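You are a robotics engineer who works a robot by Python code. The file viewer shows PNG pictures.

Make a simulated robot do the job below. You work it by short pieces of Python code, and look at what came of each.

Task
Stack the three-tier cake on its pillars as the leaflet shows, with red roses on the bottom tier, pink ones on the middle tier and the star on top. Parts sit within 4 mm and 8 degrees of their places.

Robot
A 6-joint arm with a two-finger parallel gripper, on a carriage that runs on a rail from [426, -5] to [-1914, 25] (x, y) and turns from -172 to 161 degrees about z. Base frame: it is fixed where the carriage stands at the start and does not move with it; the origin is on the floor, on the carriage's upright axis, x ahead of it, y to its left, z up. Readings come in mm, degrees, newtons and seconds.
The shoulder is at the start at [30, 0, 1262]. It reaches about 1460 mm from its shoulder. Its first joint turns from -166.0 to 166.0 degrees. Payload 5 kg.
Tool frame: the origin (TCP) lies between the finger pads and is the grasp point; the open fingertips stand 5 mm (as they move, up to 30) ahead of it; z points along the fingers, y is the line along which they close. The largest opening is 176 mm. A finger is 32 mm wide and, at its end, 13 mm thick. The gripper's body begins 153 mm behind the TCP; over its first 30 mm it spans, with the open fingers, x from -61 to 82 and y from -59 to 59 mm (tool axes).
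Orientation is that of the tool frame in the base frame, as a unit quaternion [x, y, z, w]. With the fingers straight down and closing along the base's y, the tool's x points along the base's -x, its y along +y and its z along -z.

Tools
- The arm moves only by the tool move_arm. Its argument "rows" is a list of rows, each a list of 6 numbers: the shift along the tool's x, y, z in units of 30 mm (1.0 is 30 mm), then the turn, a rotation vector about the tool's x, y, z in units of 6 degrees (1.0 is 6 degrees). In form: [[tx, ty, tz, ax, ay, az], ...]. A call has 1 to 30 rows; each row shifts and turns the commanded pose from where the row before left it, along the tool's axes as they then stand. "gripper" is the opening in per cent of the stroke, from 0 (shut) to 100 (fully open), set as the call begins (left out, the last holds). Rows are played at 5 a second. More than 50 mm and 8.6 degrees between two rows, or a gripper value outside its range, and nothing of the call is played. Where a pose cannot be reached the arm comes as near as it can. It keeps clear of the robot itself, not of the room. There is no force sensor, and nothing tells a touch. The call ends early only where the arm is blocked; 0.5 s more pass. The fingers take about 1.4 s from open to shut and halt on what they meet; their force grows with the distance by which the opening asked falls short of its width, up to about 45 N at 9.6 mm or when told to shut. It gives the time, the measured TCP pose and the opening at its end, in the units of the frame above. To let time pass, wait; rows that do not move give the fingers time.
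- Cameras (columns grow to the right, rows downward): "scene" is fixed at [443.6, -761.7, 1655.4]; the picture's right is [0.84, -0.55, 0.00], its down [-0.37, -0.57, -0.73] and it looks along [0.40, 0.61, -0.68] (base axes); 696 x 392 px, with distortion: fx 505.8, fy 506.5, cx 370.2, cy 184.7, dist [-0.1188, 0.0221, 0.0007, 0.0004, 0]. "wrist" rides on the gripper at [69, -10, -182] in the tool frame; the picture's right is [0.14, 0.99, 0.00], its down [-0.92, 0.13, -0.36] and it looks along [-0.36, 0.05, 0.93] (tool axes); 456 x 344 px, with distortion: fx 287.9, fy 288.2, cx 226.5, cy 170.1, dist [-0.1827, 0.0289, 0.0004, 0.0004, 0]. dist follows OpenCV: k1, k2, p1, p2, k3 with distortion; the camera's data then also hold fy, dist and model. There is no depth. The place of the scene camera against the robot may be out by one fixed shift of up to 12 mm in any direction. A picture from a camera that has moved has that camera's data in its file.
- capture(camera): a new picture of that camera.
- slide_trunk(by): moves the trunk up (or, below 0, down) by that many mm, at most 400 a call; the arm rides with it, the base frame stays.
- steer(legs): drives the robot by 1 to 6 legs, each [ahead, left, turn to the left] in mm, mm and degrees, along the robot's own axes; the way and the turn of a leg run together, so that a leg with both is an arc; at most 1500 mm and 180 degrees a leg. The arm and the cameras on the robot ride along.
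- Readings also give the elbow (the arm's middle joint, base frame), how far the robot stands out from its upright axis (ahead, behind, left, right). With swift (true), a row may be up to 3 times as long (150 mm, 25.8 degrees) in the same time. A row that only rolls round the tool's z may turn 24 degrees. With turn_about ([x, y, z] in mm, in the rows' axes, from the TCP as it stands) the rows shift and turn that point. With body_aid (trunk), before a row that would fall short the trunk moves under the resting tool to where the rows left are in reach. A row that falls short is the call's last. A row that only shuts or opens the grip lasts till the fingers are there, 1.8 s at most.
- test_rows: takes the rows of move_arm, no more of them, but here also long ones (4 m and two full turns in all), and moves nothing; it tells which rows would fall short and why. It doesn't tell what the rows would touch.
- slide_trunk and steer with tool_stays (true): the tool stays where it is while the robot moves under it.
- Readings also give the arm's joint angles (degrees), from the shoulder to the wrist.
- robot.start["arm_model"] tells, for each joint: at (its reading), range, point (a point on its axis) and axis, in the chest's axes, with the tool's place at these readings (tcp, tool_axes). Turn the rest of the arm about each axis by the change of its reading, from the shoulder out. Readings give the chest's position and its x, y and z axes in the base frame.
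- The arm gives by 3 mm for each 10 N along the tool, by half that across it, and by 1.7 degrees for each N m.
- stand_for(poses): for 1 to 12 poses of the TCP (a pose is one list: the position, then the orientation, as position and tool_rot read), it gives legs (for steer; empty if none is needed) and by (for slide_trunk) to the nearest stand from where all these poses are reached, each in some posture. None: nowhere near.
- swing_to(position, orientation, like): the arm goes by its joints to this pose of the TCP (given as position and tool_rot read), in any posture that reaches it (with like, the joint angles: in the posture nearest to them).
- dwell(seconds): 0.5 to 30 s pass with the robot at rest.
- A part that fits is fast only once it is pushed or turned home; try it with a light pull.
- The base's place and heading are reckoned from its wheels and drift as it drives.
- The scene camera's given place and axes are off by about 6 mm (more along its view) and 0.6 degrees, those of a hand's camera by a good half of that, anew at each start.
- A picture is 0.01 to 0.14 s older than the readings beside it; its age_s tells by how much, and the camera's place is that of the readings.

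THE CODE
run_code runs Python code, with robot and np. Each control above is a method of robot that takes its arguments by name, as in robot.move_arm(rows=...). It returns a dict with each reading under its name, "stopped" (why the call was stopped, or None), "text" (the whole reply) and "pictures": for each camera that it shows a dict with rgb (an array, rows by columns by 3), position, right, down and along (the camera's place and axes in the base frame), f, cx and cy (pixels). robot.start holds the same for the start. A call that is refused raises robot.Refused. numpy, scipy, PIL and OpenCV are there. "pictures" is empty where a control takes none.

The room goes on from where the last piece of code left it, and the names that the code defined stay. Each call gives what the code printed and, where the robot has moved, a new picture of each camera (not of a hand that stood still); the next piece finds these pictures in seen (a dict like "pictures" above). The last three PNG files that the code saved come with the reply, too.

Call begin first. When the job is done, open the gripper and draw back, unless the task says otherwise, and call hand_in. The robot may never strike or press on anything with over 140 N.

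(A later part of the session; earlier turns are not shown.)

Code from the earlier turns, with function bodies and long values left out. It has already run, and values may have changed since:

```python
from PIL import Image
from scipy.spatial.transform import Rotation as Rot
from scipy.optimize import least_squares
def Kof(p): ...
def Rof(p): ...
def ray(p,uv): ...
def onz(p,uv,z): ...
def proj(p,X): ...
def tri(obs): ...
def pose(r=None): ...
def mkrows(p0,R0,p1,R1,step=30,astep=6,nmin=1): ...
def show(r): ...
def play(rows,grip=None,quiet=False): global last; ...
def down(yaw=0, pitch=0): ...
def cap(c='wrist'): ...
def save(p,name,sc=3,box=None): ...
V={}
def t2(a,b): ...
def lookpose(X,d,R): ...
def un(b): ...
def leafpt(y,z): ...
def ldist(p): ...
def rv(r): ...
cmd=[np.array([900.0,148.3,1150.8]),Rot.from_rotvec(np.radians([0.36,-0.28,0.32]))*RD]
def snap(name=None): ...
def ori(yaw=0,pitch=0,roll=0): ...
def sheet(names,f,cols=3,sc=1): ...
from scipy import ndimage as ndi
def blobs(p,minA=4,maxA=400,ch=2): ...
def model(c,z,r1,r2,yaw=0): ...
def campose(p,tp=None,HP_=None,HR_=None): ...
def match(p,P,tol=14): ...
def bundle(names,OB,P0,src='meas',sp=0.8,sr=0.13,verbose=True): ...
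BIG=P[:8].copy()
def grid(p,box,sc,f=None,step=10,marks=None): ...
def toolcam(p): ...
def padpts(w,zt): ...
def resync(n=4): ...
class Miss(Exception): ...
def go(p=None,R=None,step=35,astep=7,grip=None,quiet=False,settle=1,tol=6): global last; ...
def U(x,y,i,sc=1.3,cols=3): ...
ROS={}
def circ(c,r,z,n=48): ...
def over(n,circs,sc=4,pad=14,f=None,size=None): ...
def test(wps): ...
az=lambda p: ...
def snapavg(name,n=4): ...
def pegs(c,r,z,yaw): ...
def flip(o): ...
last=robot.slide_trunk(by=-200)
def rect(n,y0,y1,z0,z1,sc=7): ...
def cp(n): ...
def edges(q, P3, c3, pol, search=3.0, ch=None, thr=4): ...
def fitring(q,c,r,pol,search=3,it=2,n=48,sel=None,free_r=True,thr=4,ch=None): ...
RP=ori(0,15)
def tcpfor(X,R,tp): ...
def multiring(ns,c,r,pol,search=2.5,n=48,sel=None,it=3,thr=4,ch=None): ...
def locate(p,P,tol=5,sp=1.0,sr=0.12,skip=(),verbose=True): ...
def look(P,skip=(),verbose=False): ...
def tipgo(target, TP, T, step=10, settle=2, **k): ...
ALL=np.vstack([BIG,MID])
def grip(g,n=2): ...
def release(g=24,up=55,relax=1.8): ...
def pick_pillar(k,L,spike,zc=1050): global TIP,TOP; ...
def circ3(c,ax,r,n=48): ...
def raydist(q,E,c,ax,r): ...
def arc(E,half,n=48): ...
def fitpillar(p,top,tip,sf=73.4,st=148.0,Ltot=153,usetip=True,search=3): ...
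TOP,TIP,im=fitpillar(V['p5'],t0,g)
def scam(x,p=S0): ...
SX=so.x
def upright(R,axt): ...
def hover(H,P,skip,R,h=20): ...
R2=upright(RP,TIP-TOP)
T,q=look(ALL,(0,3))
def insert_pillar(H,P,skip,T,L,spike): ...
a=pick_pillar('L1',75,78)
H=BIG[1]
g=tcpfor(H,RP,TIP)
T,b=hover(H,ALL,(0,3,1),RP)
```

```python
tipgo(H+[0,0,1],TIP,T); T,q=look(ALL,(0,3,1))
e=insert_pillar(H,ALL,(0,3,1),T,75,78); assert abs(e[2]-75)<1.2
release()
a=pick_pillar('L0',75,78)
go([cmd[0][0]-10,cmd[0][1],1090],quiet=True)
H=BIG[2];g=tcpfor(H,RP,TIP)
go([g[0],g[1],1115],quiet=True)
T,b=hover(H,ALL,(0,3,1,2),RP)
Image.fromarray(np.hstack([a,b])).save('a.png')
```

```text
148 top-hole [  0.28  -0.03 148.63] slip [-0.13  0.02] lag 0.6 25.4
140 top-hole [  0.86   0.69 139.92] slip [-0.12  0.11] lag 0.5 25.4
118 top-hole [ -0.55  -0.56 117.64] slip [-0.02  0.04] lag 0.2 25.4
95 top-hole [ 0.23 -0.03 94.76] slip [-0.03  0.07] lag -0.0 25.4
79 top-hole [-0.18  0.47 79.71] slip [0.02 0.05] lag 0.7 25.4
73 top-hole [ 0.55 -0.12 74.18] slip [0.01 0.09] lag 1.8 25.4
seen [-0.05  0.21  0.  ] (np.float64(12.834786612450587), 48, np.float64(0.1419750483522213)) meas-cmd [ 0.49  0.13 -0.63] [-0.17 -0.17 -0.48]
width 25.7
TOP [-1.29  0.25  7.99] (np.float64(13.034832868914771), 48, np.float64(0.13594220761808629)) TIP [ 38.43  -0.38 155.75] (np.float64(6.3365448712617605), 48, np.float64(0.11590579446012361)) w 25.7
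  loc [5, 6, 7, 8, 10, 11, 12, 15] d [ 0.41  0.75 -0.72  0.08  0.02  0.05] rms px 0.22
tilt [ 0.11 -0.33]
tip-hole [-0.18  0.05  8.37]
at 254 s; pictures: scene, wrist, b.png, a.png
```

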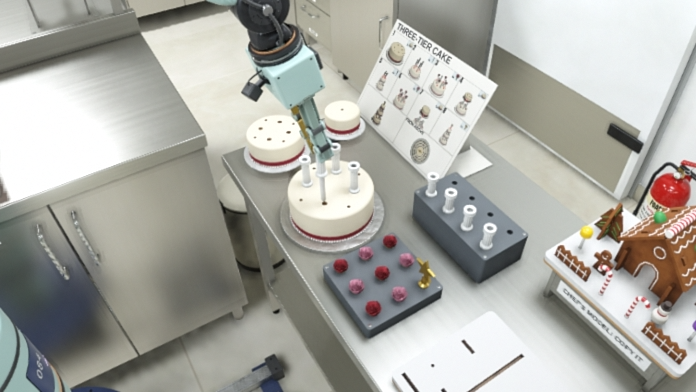

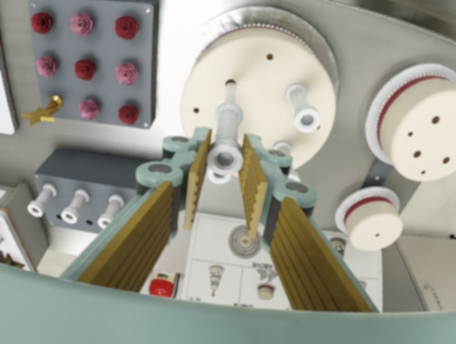

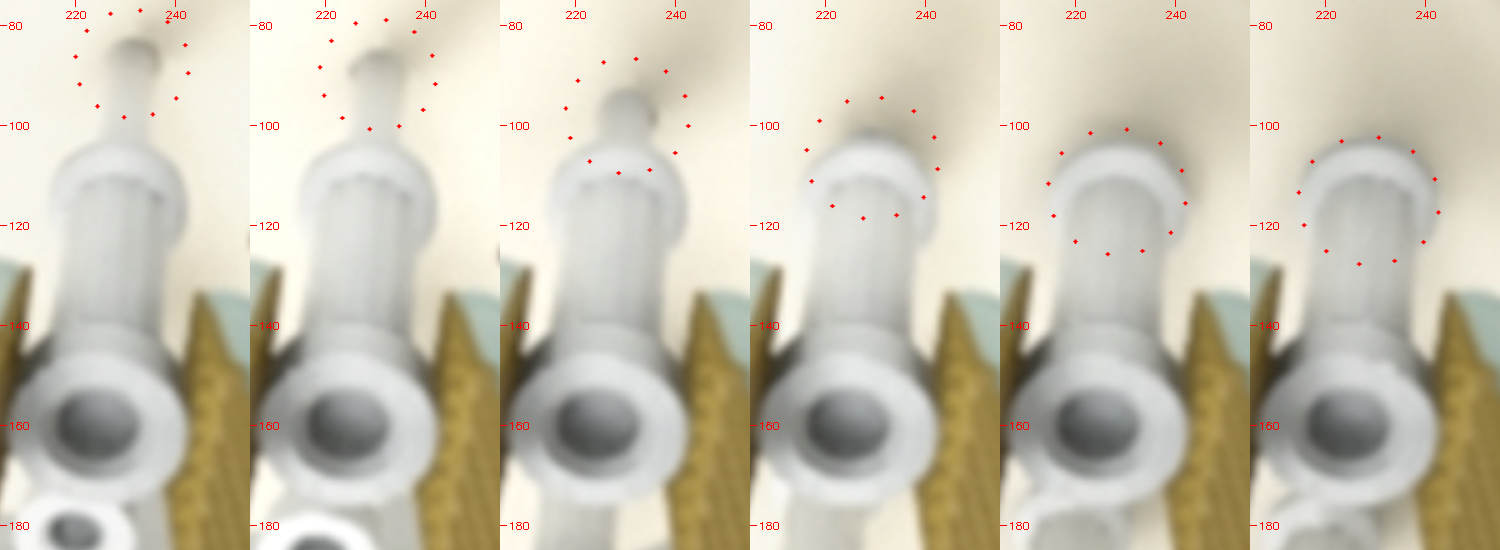

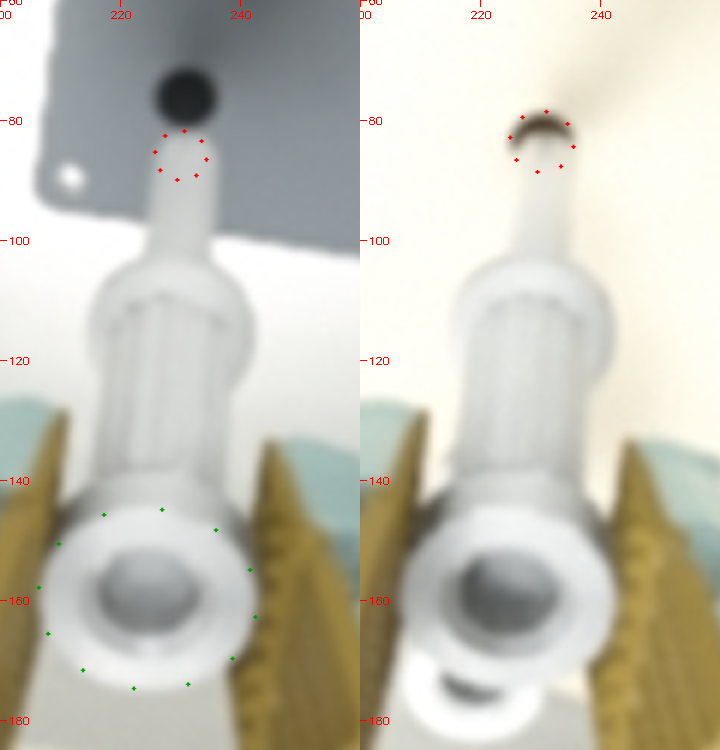

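```python
tipgo(H+[0,0,1],TIP,T); T,q=look(ALL,(0,3,1,2))
e=insert_pillar(H,ALL,(0,3,1,2),T,75,78); assert abs(e[2]-75)<1.5
release()
go((790,-200,1000),RP,quiet=True,grip=45)
test([((740,-240,900),ori(-18,25)),((730,-238,860),ori(-18,45))])
```

```text
148 top-hole [ -0.77   1.38 148.56] slip [-0.11  0.05] lag 0.6 25.7
140 top-hole [  0.2    1.31 139.21] slip [-0.02  0.02] lag -0.2 25.7
118 top-hole [ -0.19   0.38 118.55] slip [-0.05  0.05] lag 0.3 25.7
95 top-hole [ 0.01 -0.51 94.06] slip [-0.09  0.03] lag -0.6 25.7
79 top-hole [-0.36  0.13 79.4 ] slip [-0.07  0.06] lag -0.2 25.7
73 top-hole [-0.21  0.16 74.02] slip [-0.01  0.05] lag 0.8 25.7
4 every row is in reach
at 265 s; pictures: scene, wrist, b.png
```

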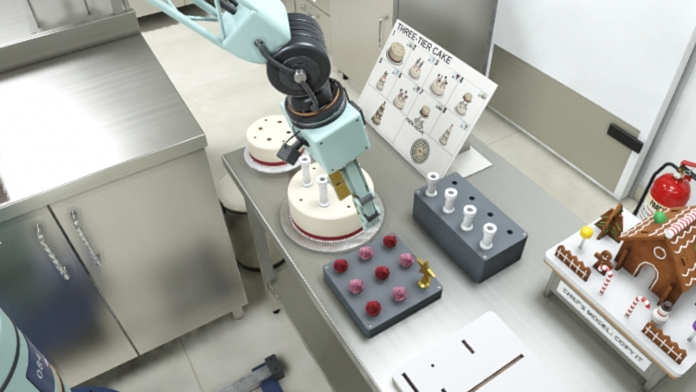

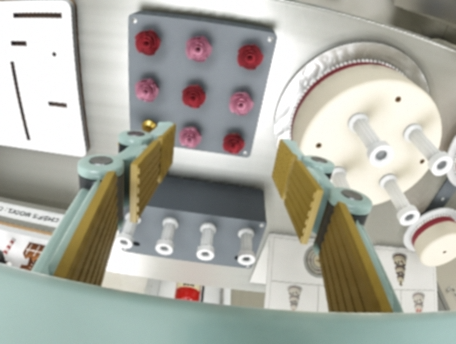

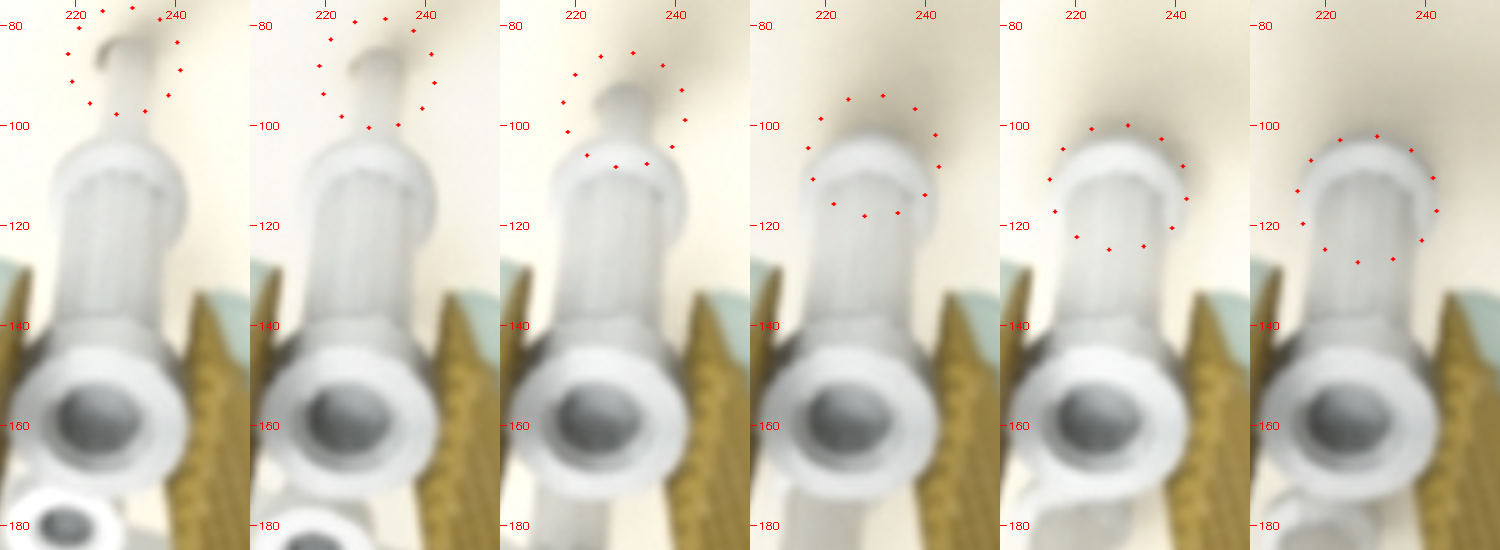

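```python
go((740,-240,920),ori(-18,15),grip=80,quiet=True)
go((740,-240,880),ori(-18,35),astep=3,settle=2); snapavg('r0',2)
go((700,-227,835),ori(-18,52),astep=3,settle=2); snapavg('r1',3)
Image.fromarray(V['r1']['rgb'][::-1,::-1][80:250,110:350]).resize((240*6,170*6),Image.BICUBIC).save('a.png')
```

```text
t 268 cmd [ 740. -240.  880.] err [1.2 0.9 1. ] [-0.12 -0.01 -0.39] grip 141.2 j [18.5, 32.1, 0.0, 131.6, 0.0, -18.8, -0.1]
t 270 cmd [ 700. -227.  835.] err [1.7 1.9 0.3] [-0.13 -0.02 -0.38] grip 141.2 j [18.5, 42.7, 0.0, 146.1, -0.1, -61.0, -0.2]
at 270 s; pictures: scene, wrist, a.png
```

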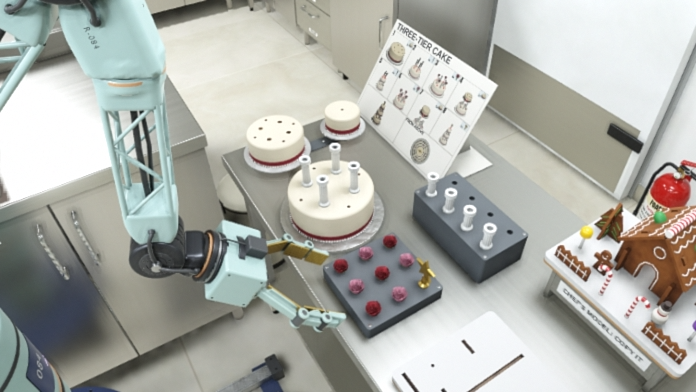

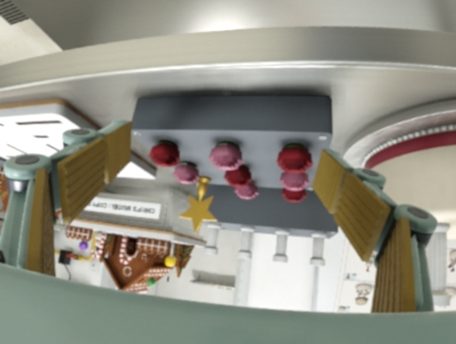

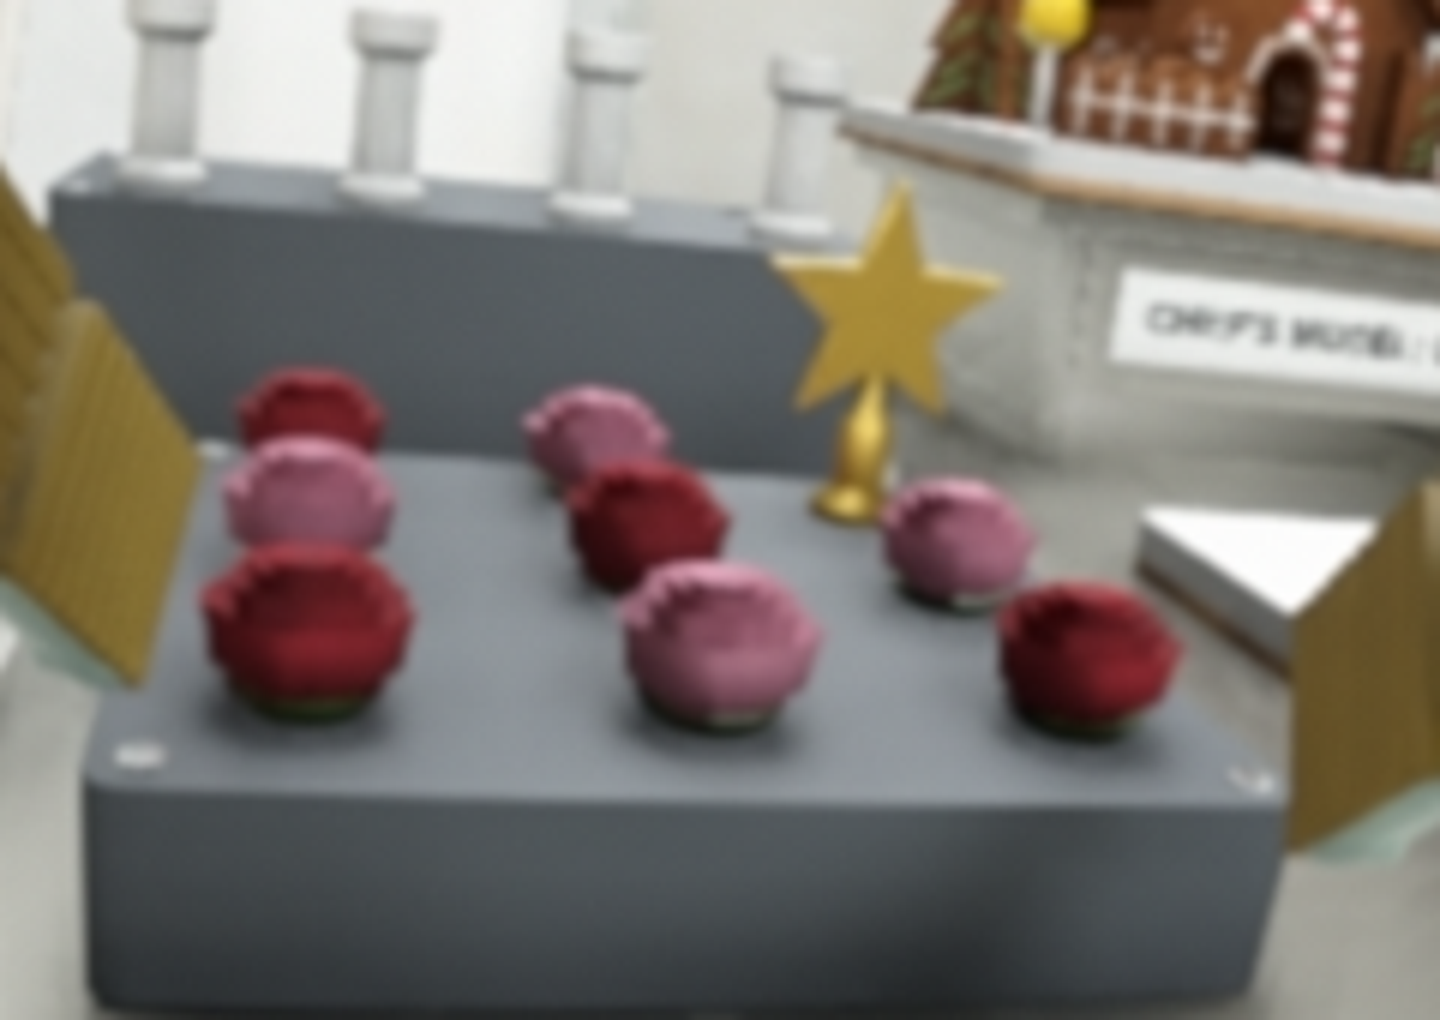

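```python
go((740,-240,880),ori(-18,35),astep=3,quiet=True)
go((750,-240,960),ori(-18,10),astep=3,quiet=True)
go((800,-60,1010),ori(0,10),quiet=True,settle=2,grip=100);vs=[]
for pp,o in[((800,-60,1010),(0,10)),((880,0,1000),(0,-5)),((847,30,1000),(-70,10)),((847,-30,1000),(70,10))]:
    go(pp,ori(*o),settle=2,quiet=True);p=snapavg('cur',2);vs.append(campose(p,locate(p,ALL,skip=(0,1,2,3))))
PB=[]
for k in range(4):
    x,e=multiring(vs,BIG[k]+[0,0,73.5],6.1,1);print(k,x[:3]-BIG[k],x[3],e);PB.append(x[:3]+[0,0,1.5])
PB=np.array(PB)
def mirror_tri(q,a,b):
    o,d=ray(q,a);o2,d2=ray(q,b);m=np.array([1,-1,1.]);o2=o2*m;d2=d2*m
    t=np.linalg.lstsq(np.c_[d,-d2],o2-o,rcond=None)[0];return (o+t[0]*d+o2+t[1]*d2)/2
q=toolcam(V['g18']);print('hub1',mirror_tri(q,(173,138),(282.5,153)),'edge',mirror_tri(q,(156,139),(298,158)))
q=toolcam(V['g8']);print('hub1',mirror_tri(q,(188,140.5),(267,152)),'hub2',mirror_tri(q,(170.5,170),(286,186)),'edge',mirror_tri(q,(150,170),(307,191)))
q=cp('r1');ms=[]
for k in('r00','p01','r02'):
    c=ROS[k]; ms+=[(proj(q,circ(c,9,796.5,12)),(0,255,0)),(proj(q,circ(c,14,812,12)),(0,0,255)),(proj(q,[c[0],c[1],820]),(255,255,0))]
ms+=[(proj(q,[[885.5,-304.5,z] for z in (797,820,850,875)]),(255,0,0))]
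grid(q,(140,120,330,240),7,'a.png',marks=ms);
```

```text
loc [4, 6, 7, 8, 10, 11, 12, 15] d [-0.25  1.16 -1.23 -0.03  0.    0.06] rms px 0.32
  loc [4, 5, 6, 7, 8, 9, 10, 11, 12, 14, 15] d [-0.32  0.14  0.6  -0.05  0.05 -0.14] rms px 0.05
  loc [4, 5, 6, 7] d [ 0.14  0.4   1.12 -0.01 -0.04  0.01] rms px 0.04
  loc [4, 5, 6, 7, 8, 9, 10, 11, 12, 14, 15] d [ 0.29  0.43  0.21 -0.09 -0.    0.07] rms px 0.05
0 [-0.19  0.39 72.86] 6.02063148665613 0.1943589523243512
1 [-0.46 -0.31 72.78] 6.021408936366389 0.11401467136230892
2 [-0.58  0.15 72.89] 6.006553414189692 0.1809259228776483
3 [-0.59 -0.23 73.07] 6.0159610315944425 0.2213200568499598
hub1 [ 17.75 -33.57 -18.5 ] edge [ 16.15 -43.64 -19.42]
hub1 [ 15.76 -24.9  -13.61] hub2 [ 18.38 -25.49 -70.48] edge [ 20.4  -32.71 -77.96]
at 286 s; pictures: scene, wrist, a.png
```

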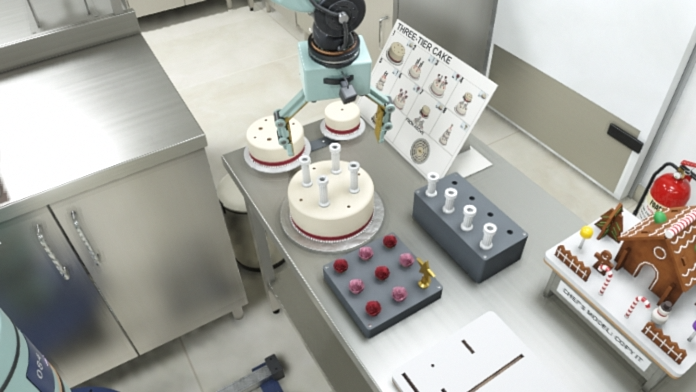

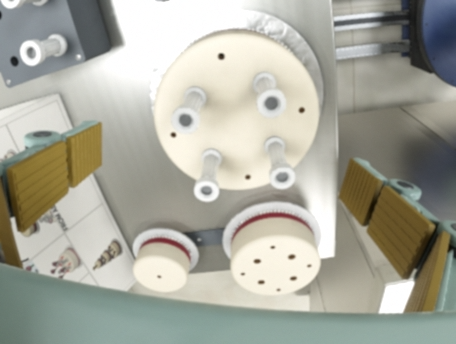

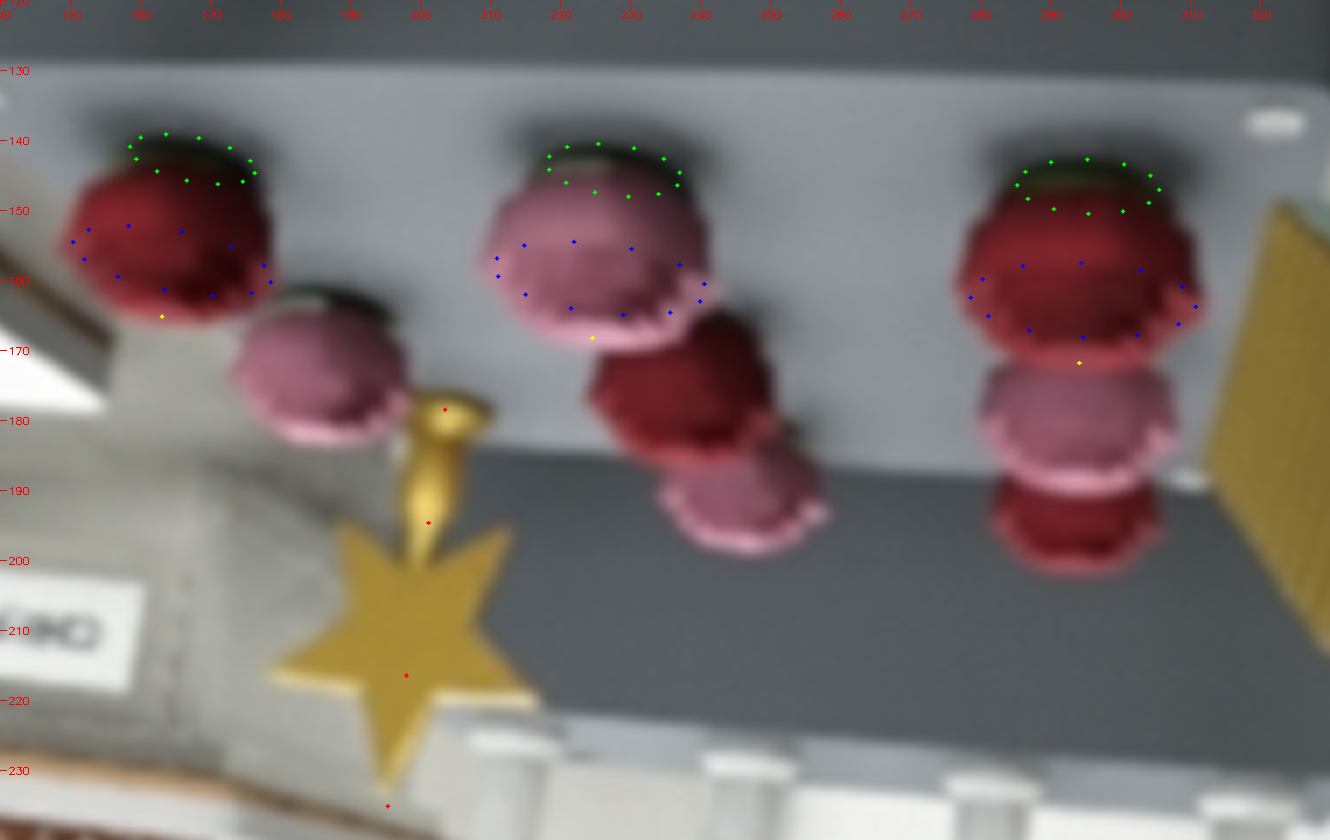

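```python
ZR=797.0
ks=['r00','p01','r02','p10','r11','p12','p21','r22']
A=np.array([[1,int(k[1])-1,int(k[2])-1] for k in ks],float);Y=np.array([ROS[k][:2] for k in ks])
cg=(Y-A[:,1:2]*[61.99,-0.95]-A[:,2:3]*[0.95,61.99]).mean(0)
RG={k:np.r_[cg+(int(k[1])-1)*np.array([61.99,-0.95])+(int(k[2])-1)*np.array([0.95,61.99]),ZR] for k in ks+['s20']};print(cg,RG['s20'])
def rosemask(q,c,R=20):
    im=q['rgb'].astype(float); red=(im[...,0]-im[...,1])/(im[...,0]+im[...,1]+20)
    yel=(im[...,1]-im[...,2])/(im[...,1]+im[...,2]+20)
    m=(red>0.085)&(yel<0.1)
    uv=proj(q,c)[0];rad=R*q['f']/np.linalg.norm(c-q['position'])
    yy,xx=np.mgrid[:im.shape[0],:im.shape[1]];m&=np.hypot(xx-uv[0],yy-uv[1])<rad*1.15
    lab,n=ndi.label(m);m=lab==np.argmax(np.bincount(lab[lab>0]));m=ndi.binary_fill_holes(m)
    return m
def rosepos(q,base,h=12.5):
    c=np.array(base,float)+[0,0,h]
    for i in range(2):
        m=rosemask(q,c);yy,xx=np.nonzero(m);c=onz(q,(xx.mean(),yy.mean()),c[2])
    return c-[0,0,h],np.sqrt(m.sum()/np.pi)*np.linalg.norm(c-q['position'])/q['f']
for n in('d14','e5','e6','e7','e8','r0'):
    print(n,[ (rosepos(cp(n),RG[k])[0]-RG[k])[:2].round(1).tolist() for k in ks])
go((847,-30,1020),ori(0,15),quiet=True,grip=26)
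X=RG['r02'];GP=np.array([2,0,21.])
pg=tcpfor(X+[0,0,14],RP,GP)
go([pg[0],pg[1],1000],RP,quiet=True)
go(pg+[0,0,35],RP,settle=2)
q=campose(snapavg('cur',2));print(rosepos(q,X),X)
over(q,[circ(X,9,ZR,12),circ(X,14.5,ZR+15,12)],8,size=(120,120),f='a.png');
```

```text
[ 824.47 -242.31] [ 885.51 -305.25  797.  ]
d14 [[1.4, -0.7], [0.9, -0.2], [1.0, 0.1], [1.2, -0.2], [1.1, 0.0], [0.7, -0.1], [0.6, 0.2], [0.5, 0.1]]
e5 [[1.3, -0.8], [1.0, -0.3], [0.8, 0.1], [0.9, -0.3], [1.0, -0.2], [0.6, -0.1], [0.2, -0.1], [0.5, -0.1]]
e6 [[0.2, -0.2], [0.2, 0.2], [-0.0, 0.4], [0.4, 0.0], [0.4, 0.6], [0.0, 0.6], [0.3, 0.6], [0.0, 0.9]]
e7 [[1.0, -1.1], [0.8, -0.9], [1.2, -0.4], [1.0, -0.7], [1.0, -0.6], [1.2, -0.6], [0.8, -0.4], [0.8, -0.1]]
e8 [[0.8, -0.0], [1.0, -0.3], [0.7, -0.1], [0.6, 0.3], [0.7, 0.0], [0.3, 0.0], [-0.2, 0.4], [-0.2, 0.4]]
r0 [[0.9, -1.7], [0.6, -1.4], [0.5, -1.1], [0.9, -1.3], [1.3, -1.3], [0.6, -1.1], [2.5, -1.4], [1.6, -1.4]]
t 291 cmd [ 759.93 -179.37  866.8 ] err [1.17 0.57 0.3 ] [-0.13 -0.17  0.1 ] grip 45.2 j [15.5, 34.0, 0.0, 116.9, 14.8, 15.0, -29.4]
(array([ 764.18, -178.82,  797.  ]), np.float64(15.793070658686938)) [ 763.43 -179.37  797.  ]
at 291 s; pictures: scene, wrist, a.png
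```

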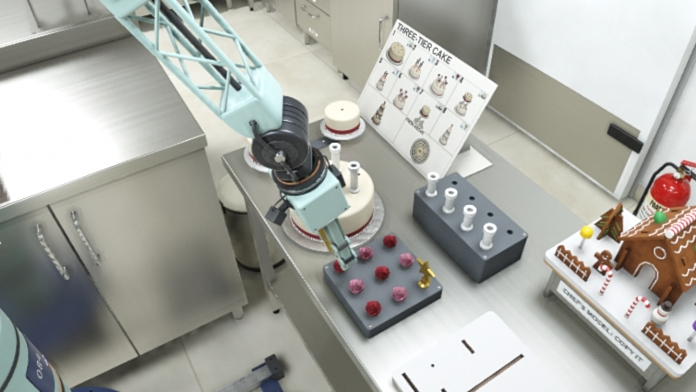

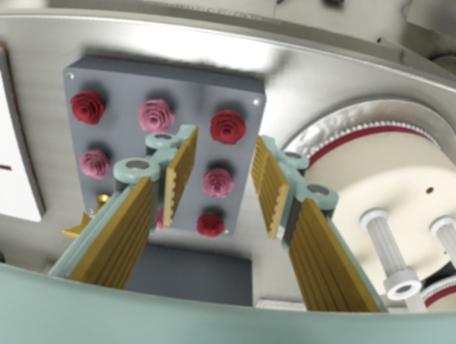

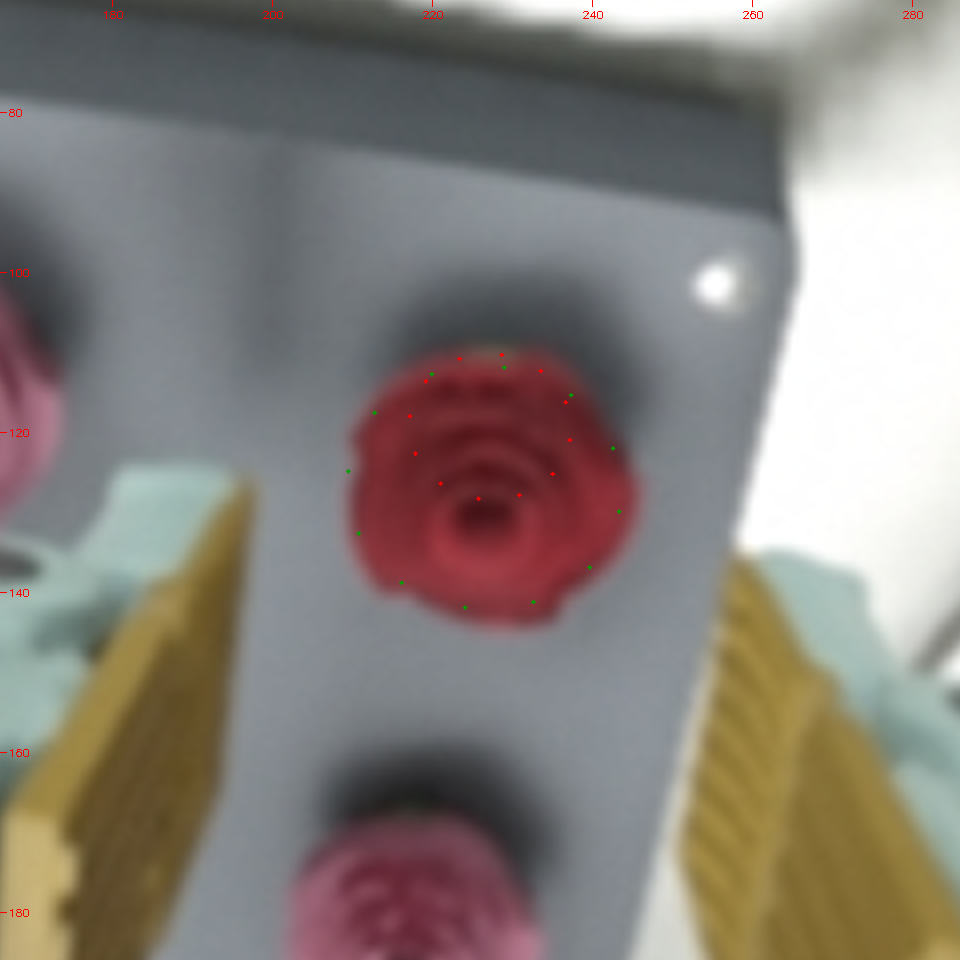

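```python
pm=pose()[0];c=rosepos(q,X)[0]-[0.7,0,0]
d=c-pm;d[2]=X[2]-(pm[2]+cmd[0][2])/2
g=cmd[0]+d+(pg-X)
go(g,step=10,settle=2)
a=snapavg('ra',2);print(grip(22/1.76));b=snapavg('rb',2)
go(g+[0,0,15],step=8,quiet=True);go(g+[0,0,55],step=15,settle=2)
c=snapavg('rc',3)
Image.fromarray(np.hstack([grid(k,(190,85,265,180),7,step=10) for k in(a,b,c)])).save('a.png')
```

```text
t 293 cmd [ 758.81 -179.39  831.65] err [ 1.49  1.09 -0.55] [-0.13 -0.06  0.1 ] grip 45.2 j [15.4, 36.8, 0.0, 117.7, 19.2, 11.5, -33.8]
28.0
t 296 cmd [ 758.81 -179.39  886.65] err [ 0.19  2.09 -0.05] [-0.13 -0.06  0.1 ] grip 28.0 j [15.4, 32.6, 0.0, 116.5, 13.2, 16.9, -27.6]
at 296 s; pictures: scene, wrist, a.png
```

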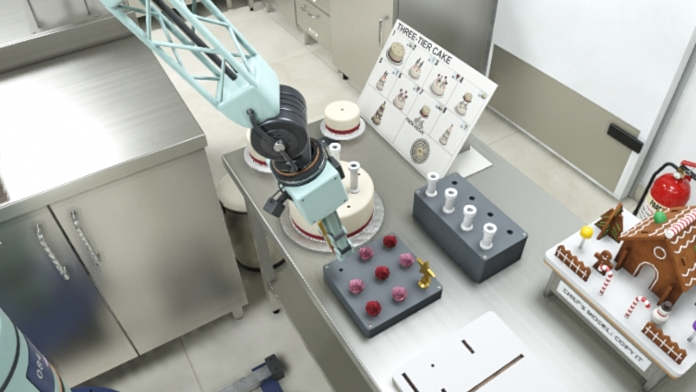

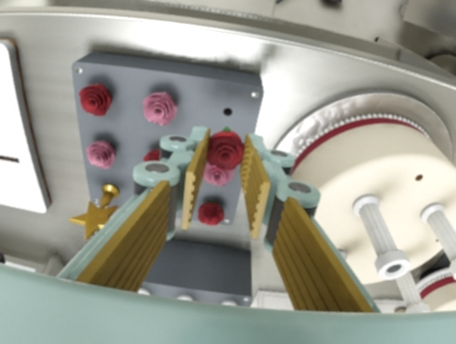

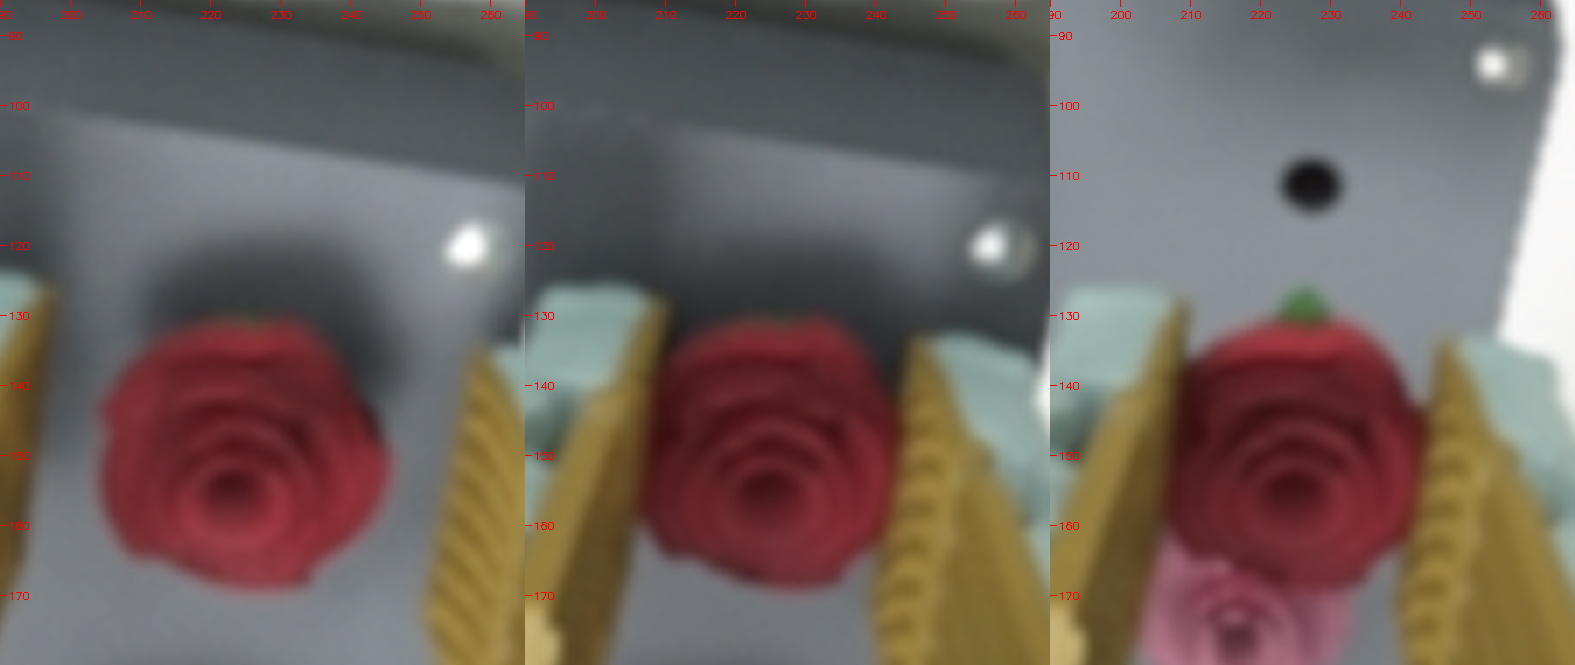

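```python
p=V['rc'];q=campose(p);pm,Rm=p['meas']
zb=pm[2]+(ZR-((V['rb']['meas'][0][2]+pm[2]-55+g[2])/3))
hole=fitring(q,[X[0],X[1],zb-55],3.7,1);print(hole,zb)
def greentip(q,near=(226,129),R=14):
    im=q['rgb'].astype(float);gr=(im[...,1]-np.maximum(im[...,0],im[...,2]))/(im[...,1]+15)
    yy,xx=np.mgrid[:im.shape[0],:im.shape[1]];w=np.clip(gr-0.04,0,None)*(np.hypot(xx-near[0],yy-near[1])<R)
    if w.sum()<0.2: return None
    return np.array([(xx*w).sum()/w.sum(),(yy*w).sum()/w.sum()]),w.sum()
print(greentip(q))
for L in (15,20,25,30): print(L,proj(q,np.r_[hole[0][:2],zb-L]),proj(q,np.r_[hole[0][0]-3,hole[0][1],zb-L]))
print('dot',proj(q,np.r_[hole[0][:2],zb+18]))
S=cap('scene');S['rgb']=np.mean([cap('scene')['rgb'] for i in range(3)],0).round().astype(np.uint8);sq=scam(SX,S)
grid(sq,(320,225,365,275),16,'a.png',marks=[(proj(sq,[np.r_[hole[0][:2],zb-L] for L in(0,10,20,30,55)]),(0,0,255))]);
```

```text
(array([ 762.53, -178.34,  796.98]), np.float64(3.7097616993401448), 48, np.float64(0.058688303995816815)) 851.9822931121955
(array([226.23, 128.22]), np.float64(2.779416637127139))
15 [[225.4  131.72]] [[225.91 128.57]]
20 [[225.67 128.88]] [[226.18 125.77]]
25 [[225.94 126.15]] [[226.43 123.07]]
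30 [[226.19 123.5 ]] [[226.68 120.46]]
dot [[223.36 153.24]]
at 296 s; pictures: a.png
```

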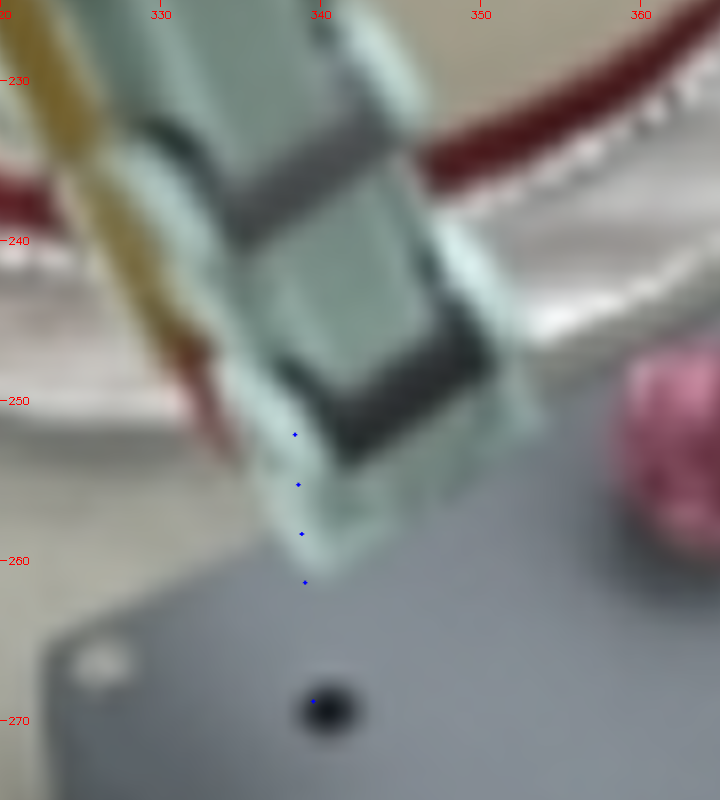

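```python
def locate(p,P,tol=5,sp=1.0,sr=0.12,skip=(),verbose=True,rings=()):
    q0=campose(p);pm,Rm=p['meas']
    ms=[(P[k],u,k) for k,u in match(q0,P,tol) if k not in skip and 8<u[0]<448 and 6<u[1]<300]
    for j,c in enumerate(rings):
        u=proj(q0,c)[0]
        if not(15<u[0]<440 and 12<u[1]<290): continue
        try: f=fitring(q0,c,6.05,1)
        except Exception: continue
        if f[2]>=42 and abs(f[1]-6.05)<0.35 and f[3]<0.2: ms.append((c,proj(q0,f[0])[0],'R%d'%j))
    T=lambda d:(pm+d[:3],Rot.from_rotvec(np.radians(d[3:]))*Rm)
    if not ms:
        print('  no marks');return pm,Rm
    XX=np.array([m[0] for m in ms]);uv=np.array([m[1] for m in ms]);sg=np.array([0.25 if isinstance(m[2],str) else 0.12 for m in ms])[:,None]
    f=lambda d: np.r_[((proj(campose(p,T(d)),XX)-uv)/sg).ravel(),d[:3]/sp,d[3:]/sr]
    so=least_squares(f,np.zeros(6),loss='soft_l1',f_scale=2)
    so=least_squares(f,so.x,loss='cauchy',f_scale=3)
    if verbose: print('  loc',[m[2] for m in ms],'d',so.x,'res',np.linalg.norm(so.fun[:-6].reshape(-1,2)*sg,axis=1).round(1))
    return T(so.x)
RINGS=PB-[0,0,1.5]
def look(P,skip=(),verbose=False):
    p=snapavg('cur',2);T=locate(p,P,skip=skip,verbose=verbose,rings=RINGS);return T,campose(p,T)
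def rosehand(p,X,zb,lift):
    global RB,RT
    q=campose(p);pm,Rm=p['meas']
    hole=fitring(q,[X[0],X[1],zb-lift],3.7,1);assert abs(hole[1]-3.7)<.5,hole
    B=np.r_[hole[0][:2],zb];Tp=B-[0,0,21];u=proj(q,Tp)[0];gt=greentip(q,u)
    dy=0
    if gt is not None:
        dv=gt[0]-u; dy=(dv@[0.99,0.12]+0.07)*np.linalg.norm(Tp-q['position'])/q['f']
    RT=Rm.inv().apply(Tp-pm)+[0,dy,0];RB=Rm.inv().apply(B-pm);RB[1]=RT[1]*0.5
    print('RB',RB,'RT',RT,'green',gt,'dy %.2f'%dy)
rosehand(V['rc'],X,zb,55)
def rview(q,H): 
    return grid(q,(200,100,255,175),6,step=20,marks=[(proj(q,circ(H,3.7,H[2],8)),(0,0,255))])
def rose_hover(H,R,P,skip,k):
    go(tcpfor(H+[0,0,25],R,RT),R,settle=2,quiet=True,step=15)
    T,q=look(P,skip,True);ims=[rview(q,H)]
    tipgo(H+[0,0,14],RT,T);T,q=look(P,skip,True);print('tip-hole',T[0]+T[1].apply(RT)-H,greentip(q));ims.append(rview(q,H))
    tipgo(H+[0,0,3],RT,T);T,q=look(P,skip+(k,),True);print('tip-hole',T[0]+T[1].apply(RT)-H);ims.append(rview(q,H))
    Image.fromarray(np.hstack(ims)).save('a.png');return T
go([cmd[0][0],cmd[0][1],1010],quiet=True)
H=BIG[6];g=tcpfor(H,RP,RT);go([g[0],g[1],1010],quiet=True)
T=rose_hover(H,RP,ALL,(0,1,2,3),6)
```

```text
RB [ 5.59 -0.22 34.35] RT [11.05 -0.44 54.63] green (array([226.23, 128.22]), np.float64(2.779416637127139)) dy 0.48
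  loc [4, 6, 8, 10, 11, 12, 15] d [ 0.24  0.18 -0.33 -0.05  0.04 -0.05] res [0.1 0.  0.1 0.1 0.1 0.1 0. ]
  loc [4, 8, 10, 11, 12, 15] d [ 0.12  1.26 -1.06 -0.03  0.04 -0.03] res [0.  0.  0.  0.1 0.  0.1]
tip-hole [ 0.06 -0.18 13.03] (array([226.18, 128.51]), np.float64(0.8731305854714582))
  loc [4, 10, 11, 12, 15] d [ 0.24  0.74 -0.33 -0.05  0.05 -0.03] res [0.  0.  0.1 0.1 0. ]
tip-hole [ 0.07 -0.01  3.56]
at 303 s; pictures: scene, wrist, a.png
```

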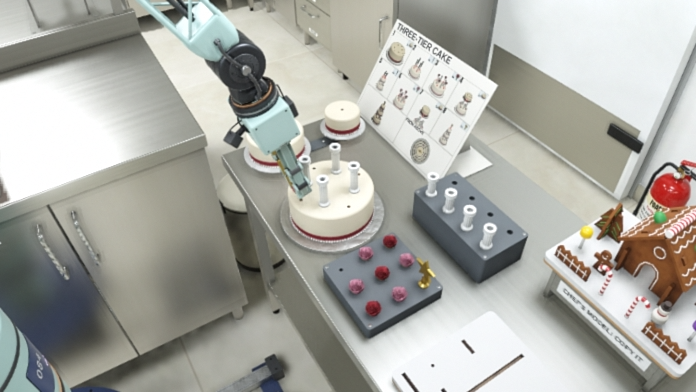

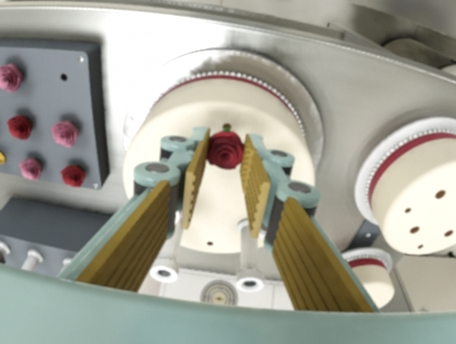

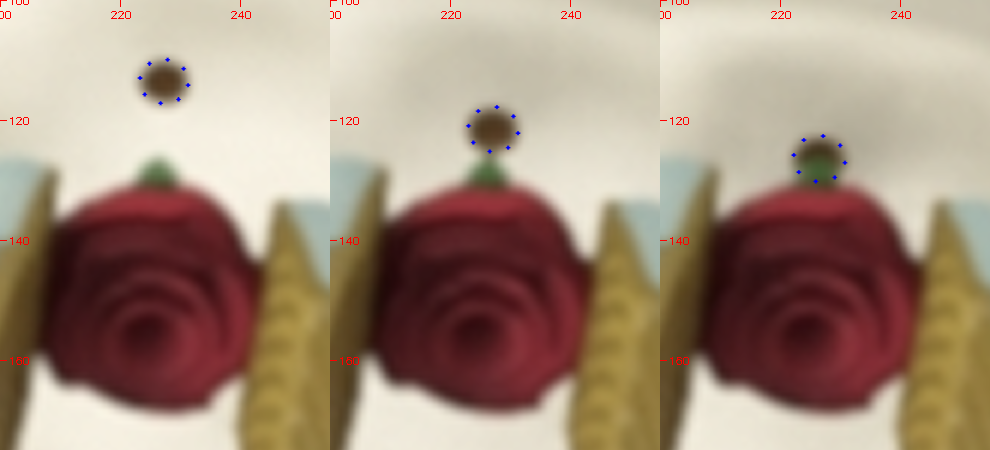

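```python
def rose_insert(H,P,skip,T):
    base=T[0][2]-cmd[0][2];ims=[]
    for h,TP in((-4,RT),(9,RB),(2.5,RB),(-1.2,RB)):
        tipgo(H+[0,0,h],TP,T,step=6);T,q=look(P,skip);b=T[0]+T[1].apply(RB);lag=T[0][2]-cmd[0][2]-base
        print(h,'base-hole',b-H,'head',rosepos(q,b)[0][:2]-b[:2],'lag %.1f'%lag,last['grip_width']);ims.append(rview(q,H))
        if lag>3 and h>0: Image.fromarray(np.hstack(ims)).save('b.png');raise Miss('lag')
    Image.fromarray(np.hstack(ims)).save('b.png');return b-H
rose_insert(H,ALL,(0,1,2,3,6),T)
```

```text
-4 base-hole [-0.11  0.24 17.26] head [0.06 0.41] lag 0.3 28.0
9 base-hole [-0.37 -0.52  8.94] head [-0.04  0.35] lag 0.2 28.0
2.5 base-hole [0.1  0.55 2.32] head [-0.07  0.42] lag 0.0 28.0
-1.2 base-hole [0.34 0.4  0.89] head [-0.05  0.38] lag 2.1 28.0
at 306 s; pictures: scene, wrist, b.png
```

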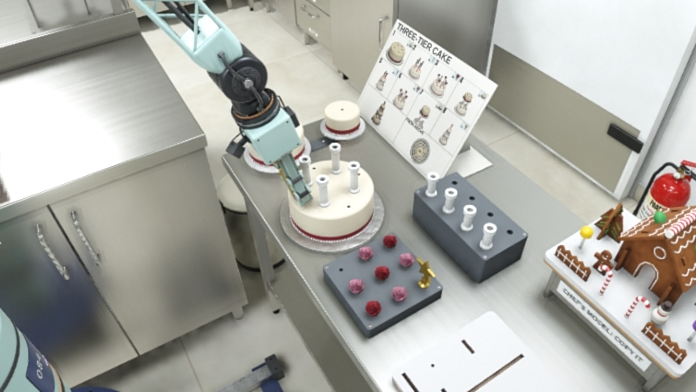

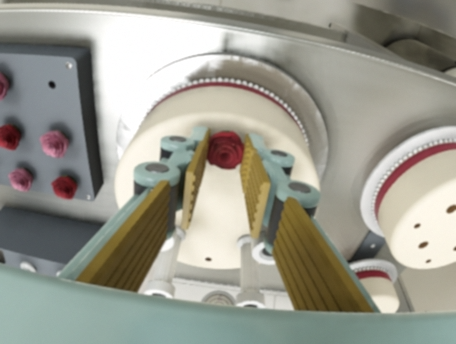

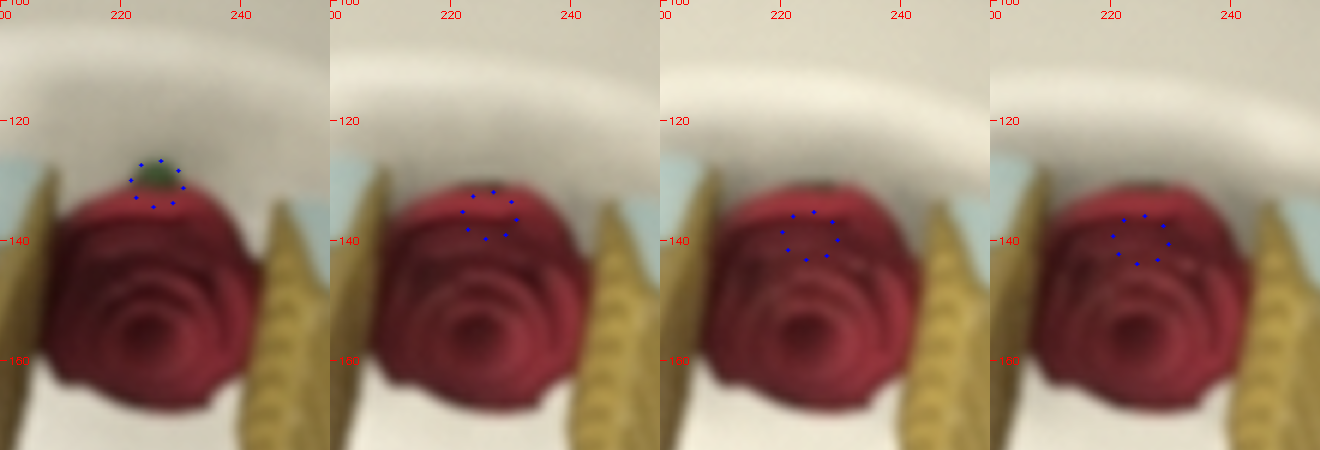

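```python
def rose_release(up=1000,g=23):
    go(cmd[0]+[0,0,1.8],quiet=True);grip(g)
    go(cmd[0]+cmd[1].apply([0,0,-30]),step=12,quiet=True); go([cmd[0][0],cmd[0][1],up],quiet=True)
def pick_rose(k,R,GP,zs=1000):
    X=RG[k];pg=tcpfor(X+[0,0,14],R,GP)
    go([pg[0],pg[1],max(zs,cmd[0][2])],R,quiet=True,grip=26)
    go(pg+[0,0,35],R,settle=2,quiet=True)
    q=campose(snapavg('cur',2));pm=pose()[0];c,r=rosepos(q,X)
    hd=q['along'].copy();hd[2]=0;c=c-0.7*hd/np.linalg.norm(hd)
    print('seen',c-X,r,'meas-cmd',pm-cmd[0]);assert np.linalg.norm(c-X)<3.5
    d=c-pm;d[2]=X[2]-(pm[2]+cmd[0][2])/2
    g=cmd[0]+d+(pg-X)
    go(g,step=10,settle=2,quiet=True)
    w=grip(22/1.76);print('width',w);assert 25<w<31
    b=snapavg('rb',1)
    go(g+[0,0,15],step=8,quiet=True);go(g+[0,0,55],step=15,settle=2,quiet=True)
    c=snapavg('rc',3);pm=c['meas'][0]
    zb=pm[2]+(ZR-0.5-((b['meas'][0][2]+pm[2]-55+g[2])/3))
    rosehand(c,X,zb,55)
    Image.fromarray(np.hstack([grid(k,(190,85,265,180),5,step=10) for k in(b,c)])).save('c.png')
def carry_rose(H,R,z=1010):
    go([cmd[0][0],cmd[0][1],z],quiet=True);g=tcpfor(H,R,RT);go([g[0],g[1],z],R,quiet=True)
rose_release()
pick_rose('r00',RP,GP)
H=BIG[5];R=ori(-89,15);carry_rose(H,R)
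T=rose_hover(H,R,ALL,(0,1,2,3,6),5)
```

```text
seen [0.25 0.12 0.  ] 15.769405828051992 meas-cmd [ 1.27  2.25 -0.7 ]
width 28.2
RB [ 7.52  0.09 35.24] RT [12.98  0.17 55.52] green (array([227.1 , 127.41]), np.float64(2.337720848224948)) dy -0.54
  loc [5, 7] d [-0.71  0.88  0.38 -0.04  0.01  0.11] res [0.1 0.1]
  loc [5, 7] d [-1.16 -0.09  0.1  -0.01  0.02  0.13] res [0.1 0.1]
tip-hole [-0.29 -0.19 14.12] None
  loc [7] d [-0.03  0.33 -0.41  0.02  0.   -0.  ] res [0.]
tip-hole [ 0.46 -1.14  1.31]
at 326 s; pictures: scene, wrist, c.png, a.png
```

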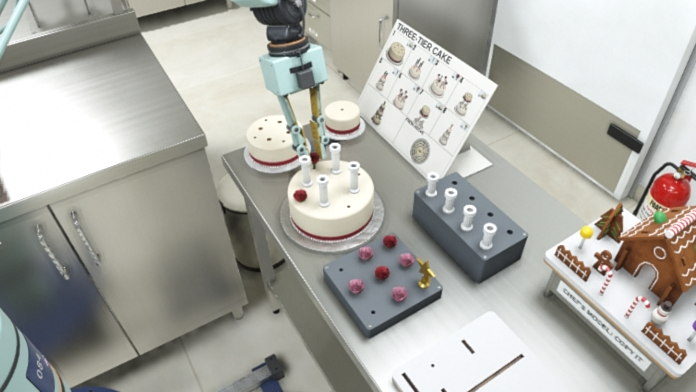

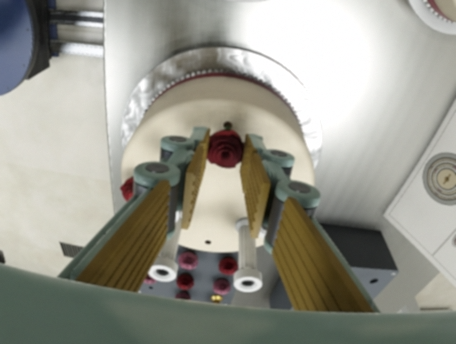

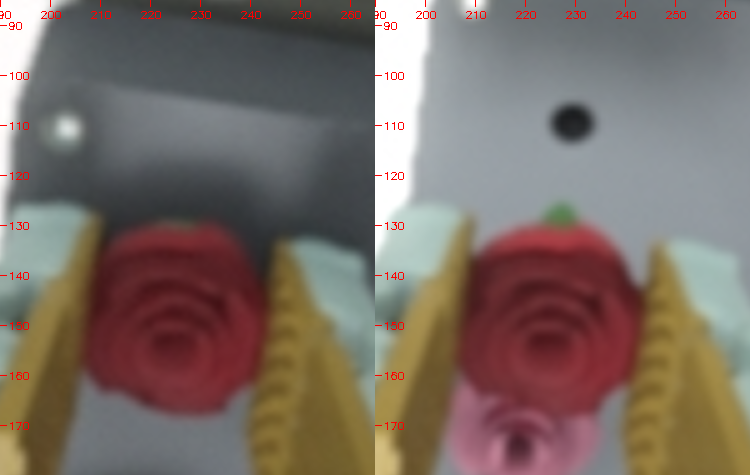

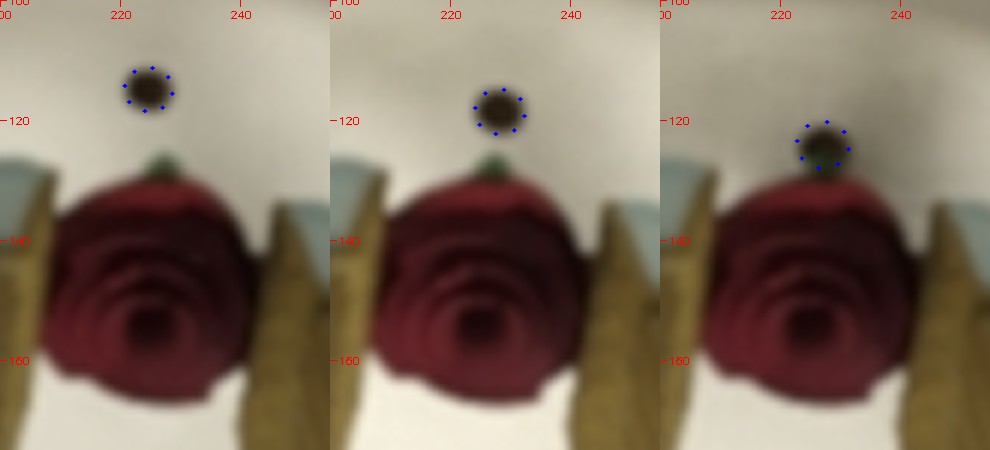

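```python
p=V['cur'];q0=campose(p)
for c in RINGS:
    try: print(proj(q0,c),fitring(q0,c,6.05,1),c)
    except Exception as e: print(e)
def holearc(q,H,r=3.6,half=100):
    hd=q['along'].copy();a0=np.degrees(np.arctan2(-hd[1],-hd[0]))
    return fitring(q,H,r,1,search=2.5,sel=lambda a:np.abs((a-a0+180)%360-180)<=half,free_r=False)
print(holearc(q0,H),H)
grid(q0,(130,200,290,310),7,'a.png',marks=[(proj(q0,circ(c,6,c[2],8)),(255,0,0)) for c in RINGS]);
```

```text
[[268.79 223.12]] (array([886.54,  39.28, 923.61]), np.float64(5.806478821268846), 30, np.float64(0.19433259139028403)) [886.18  40.95 923.61]
[[161.15 209.4 ]] (array([802.14,  42.42, 923.57]), np.float64(8.965655915460111), 15, np.float64(0.1896706507485213)) [806.64  39.17 923.57]
[[161.4 270.5]] (array([807.97, -41.59, 923.67]), np.float64(5.160567218823356), 48, np.float64(0.24292832181548407)) [807.61 -39.61 923.67]
[[247.27 281.6 ]] (array([887.42, -40.61, 923.87]), np.float64(5.035785930629609), 48, np.float64(0.2633507491272469)) [886.85 -38.92 923.87]
(array([846.63,  76.92, 850.8 ]), 3.6, 27, np.float64(0.08049825961765267)) [846.2   78.44 850.8 ]
at 326 s; pictures: a.png
```

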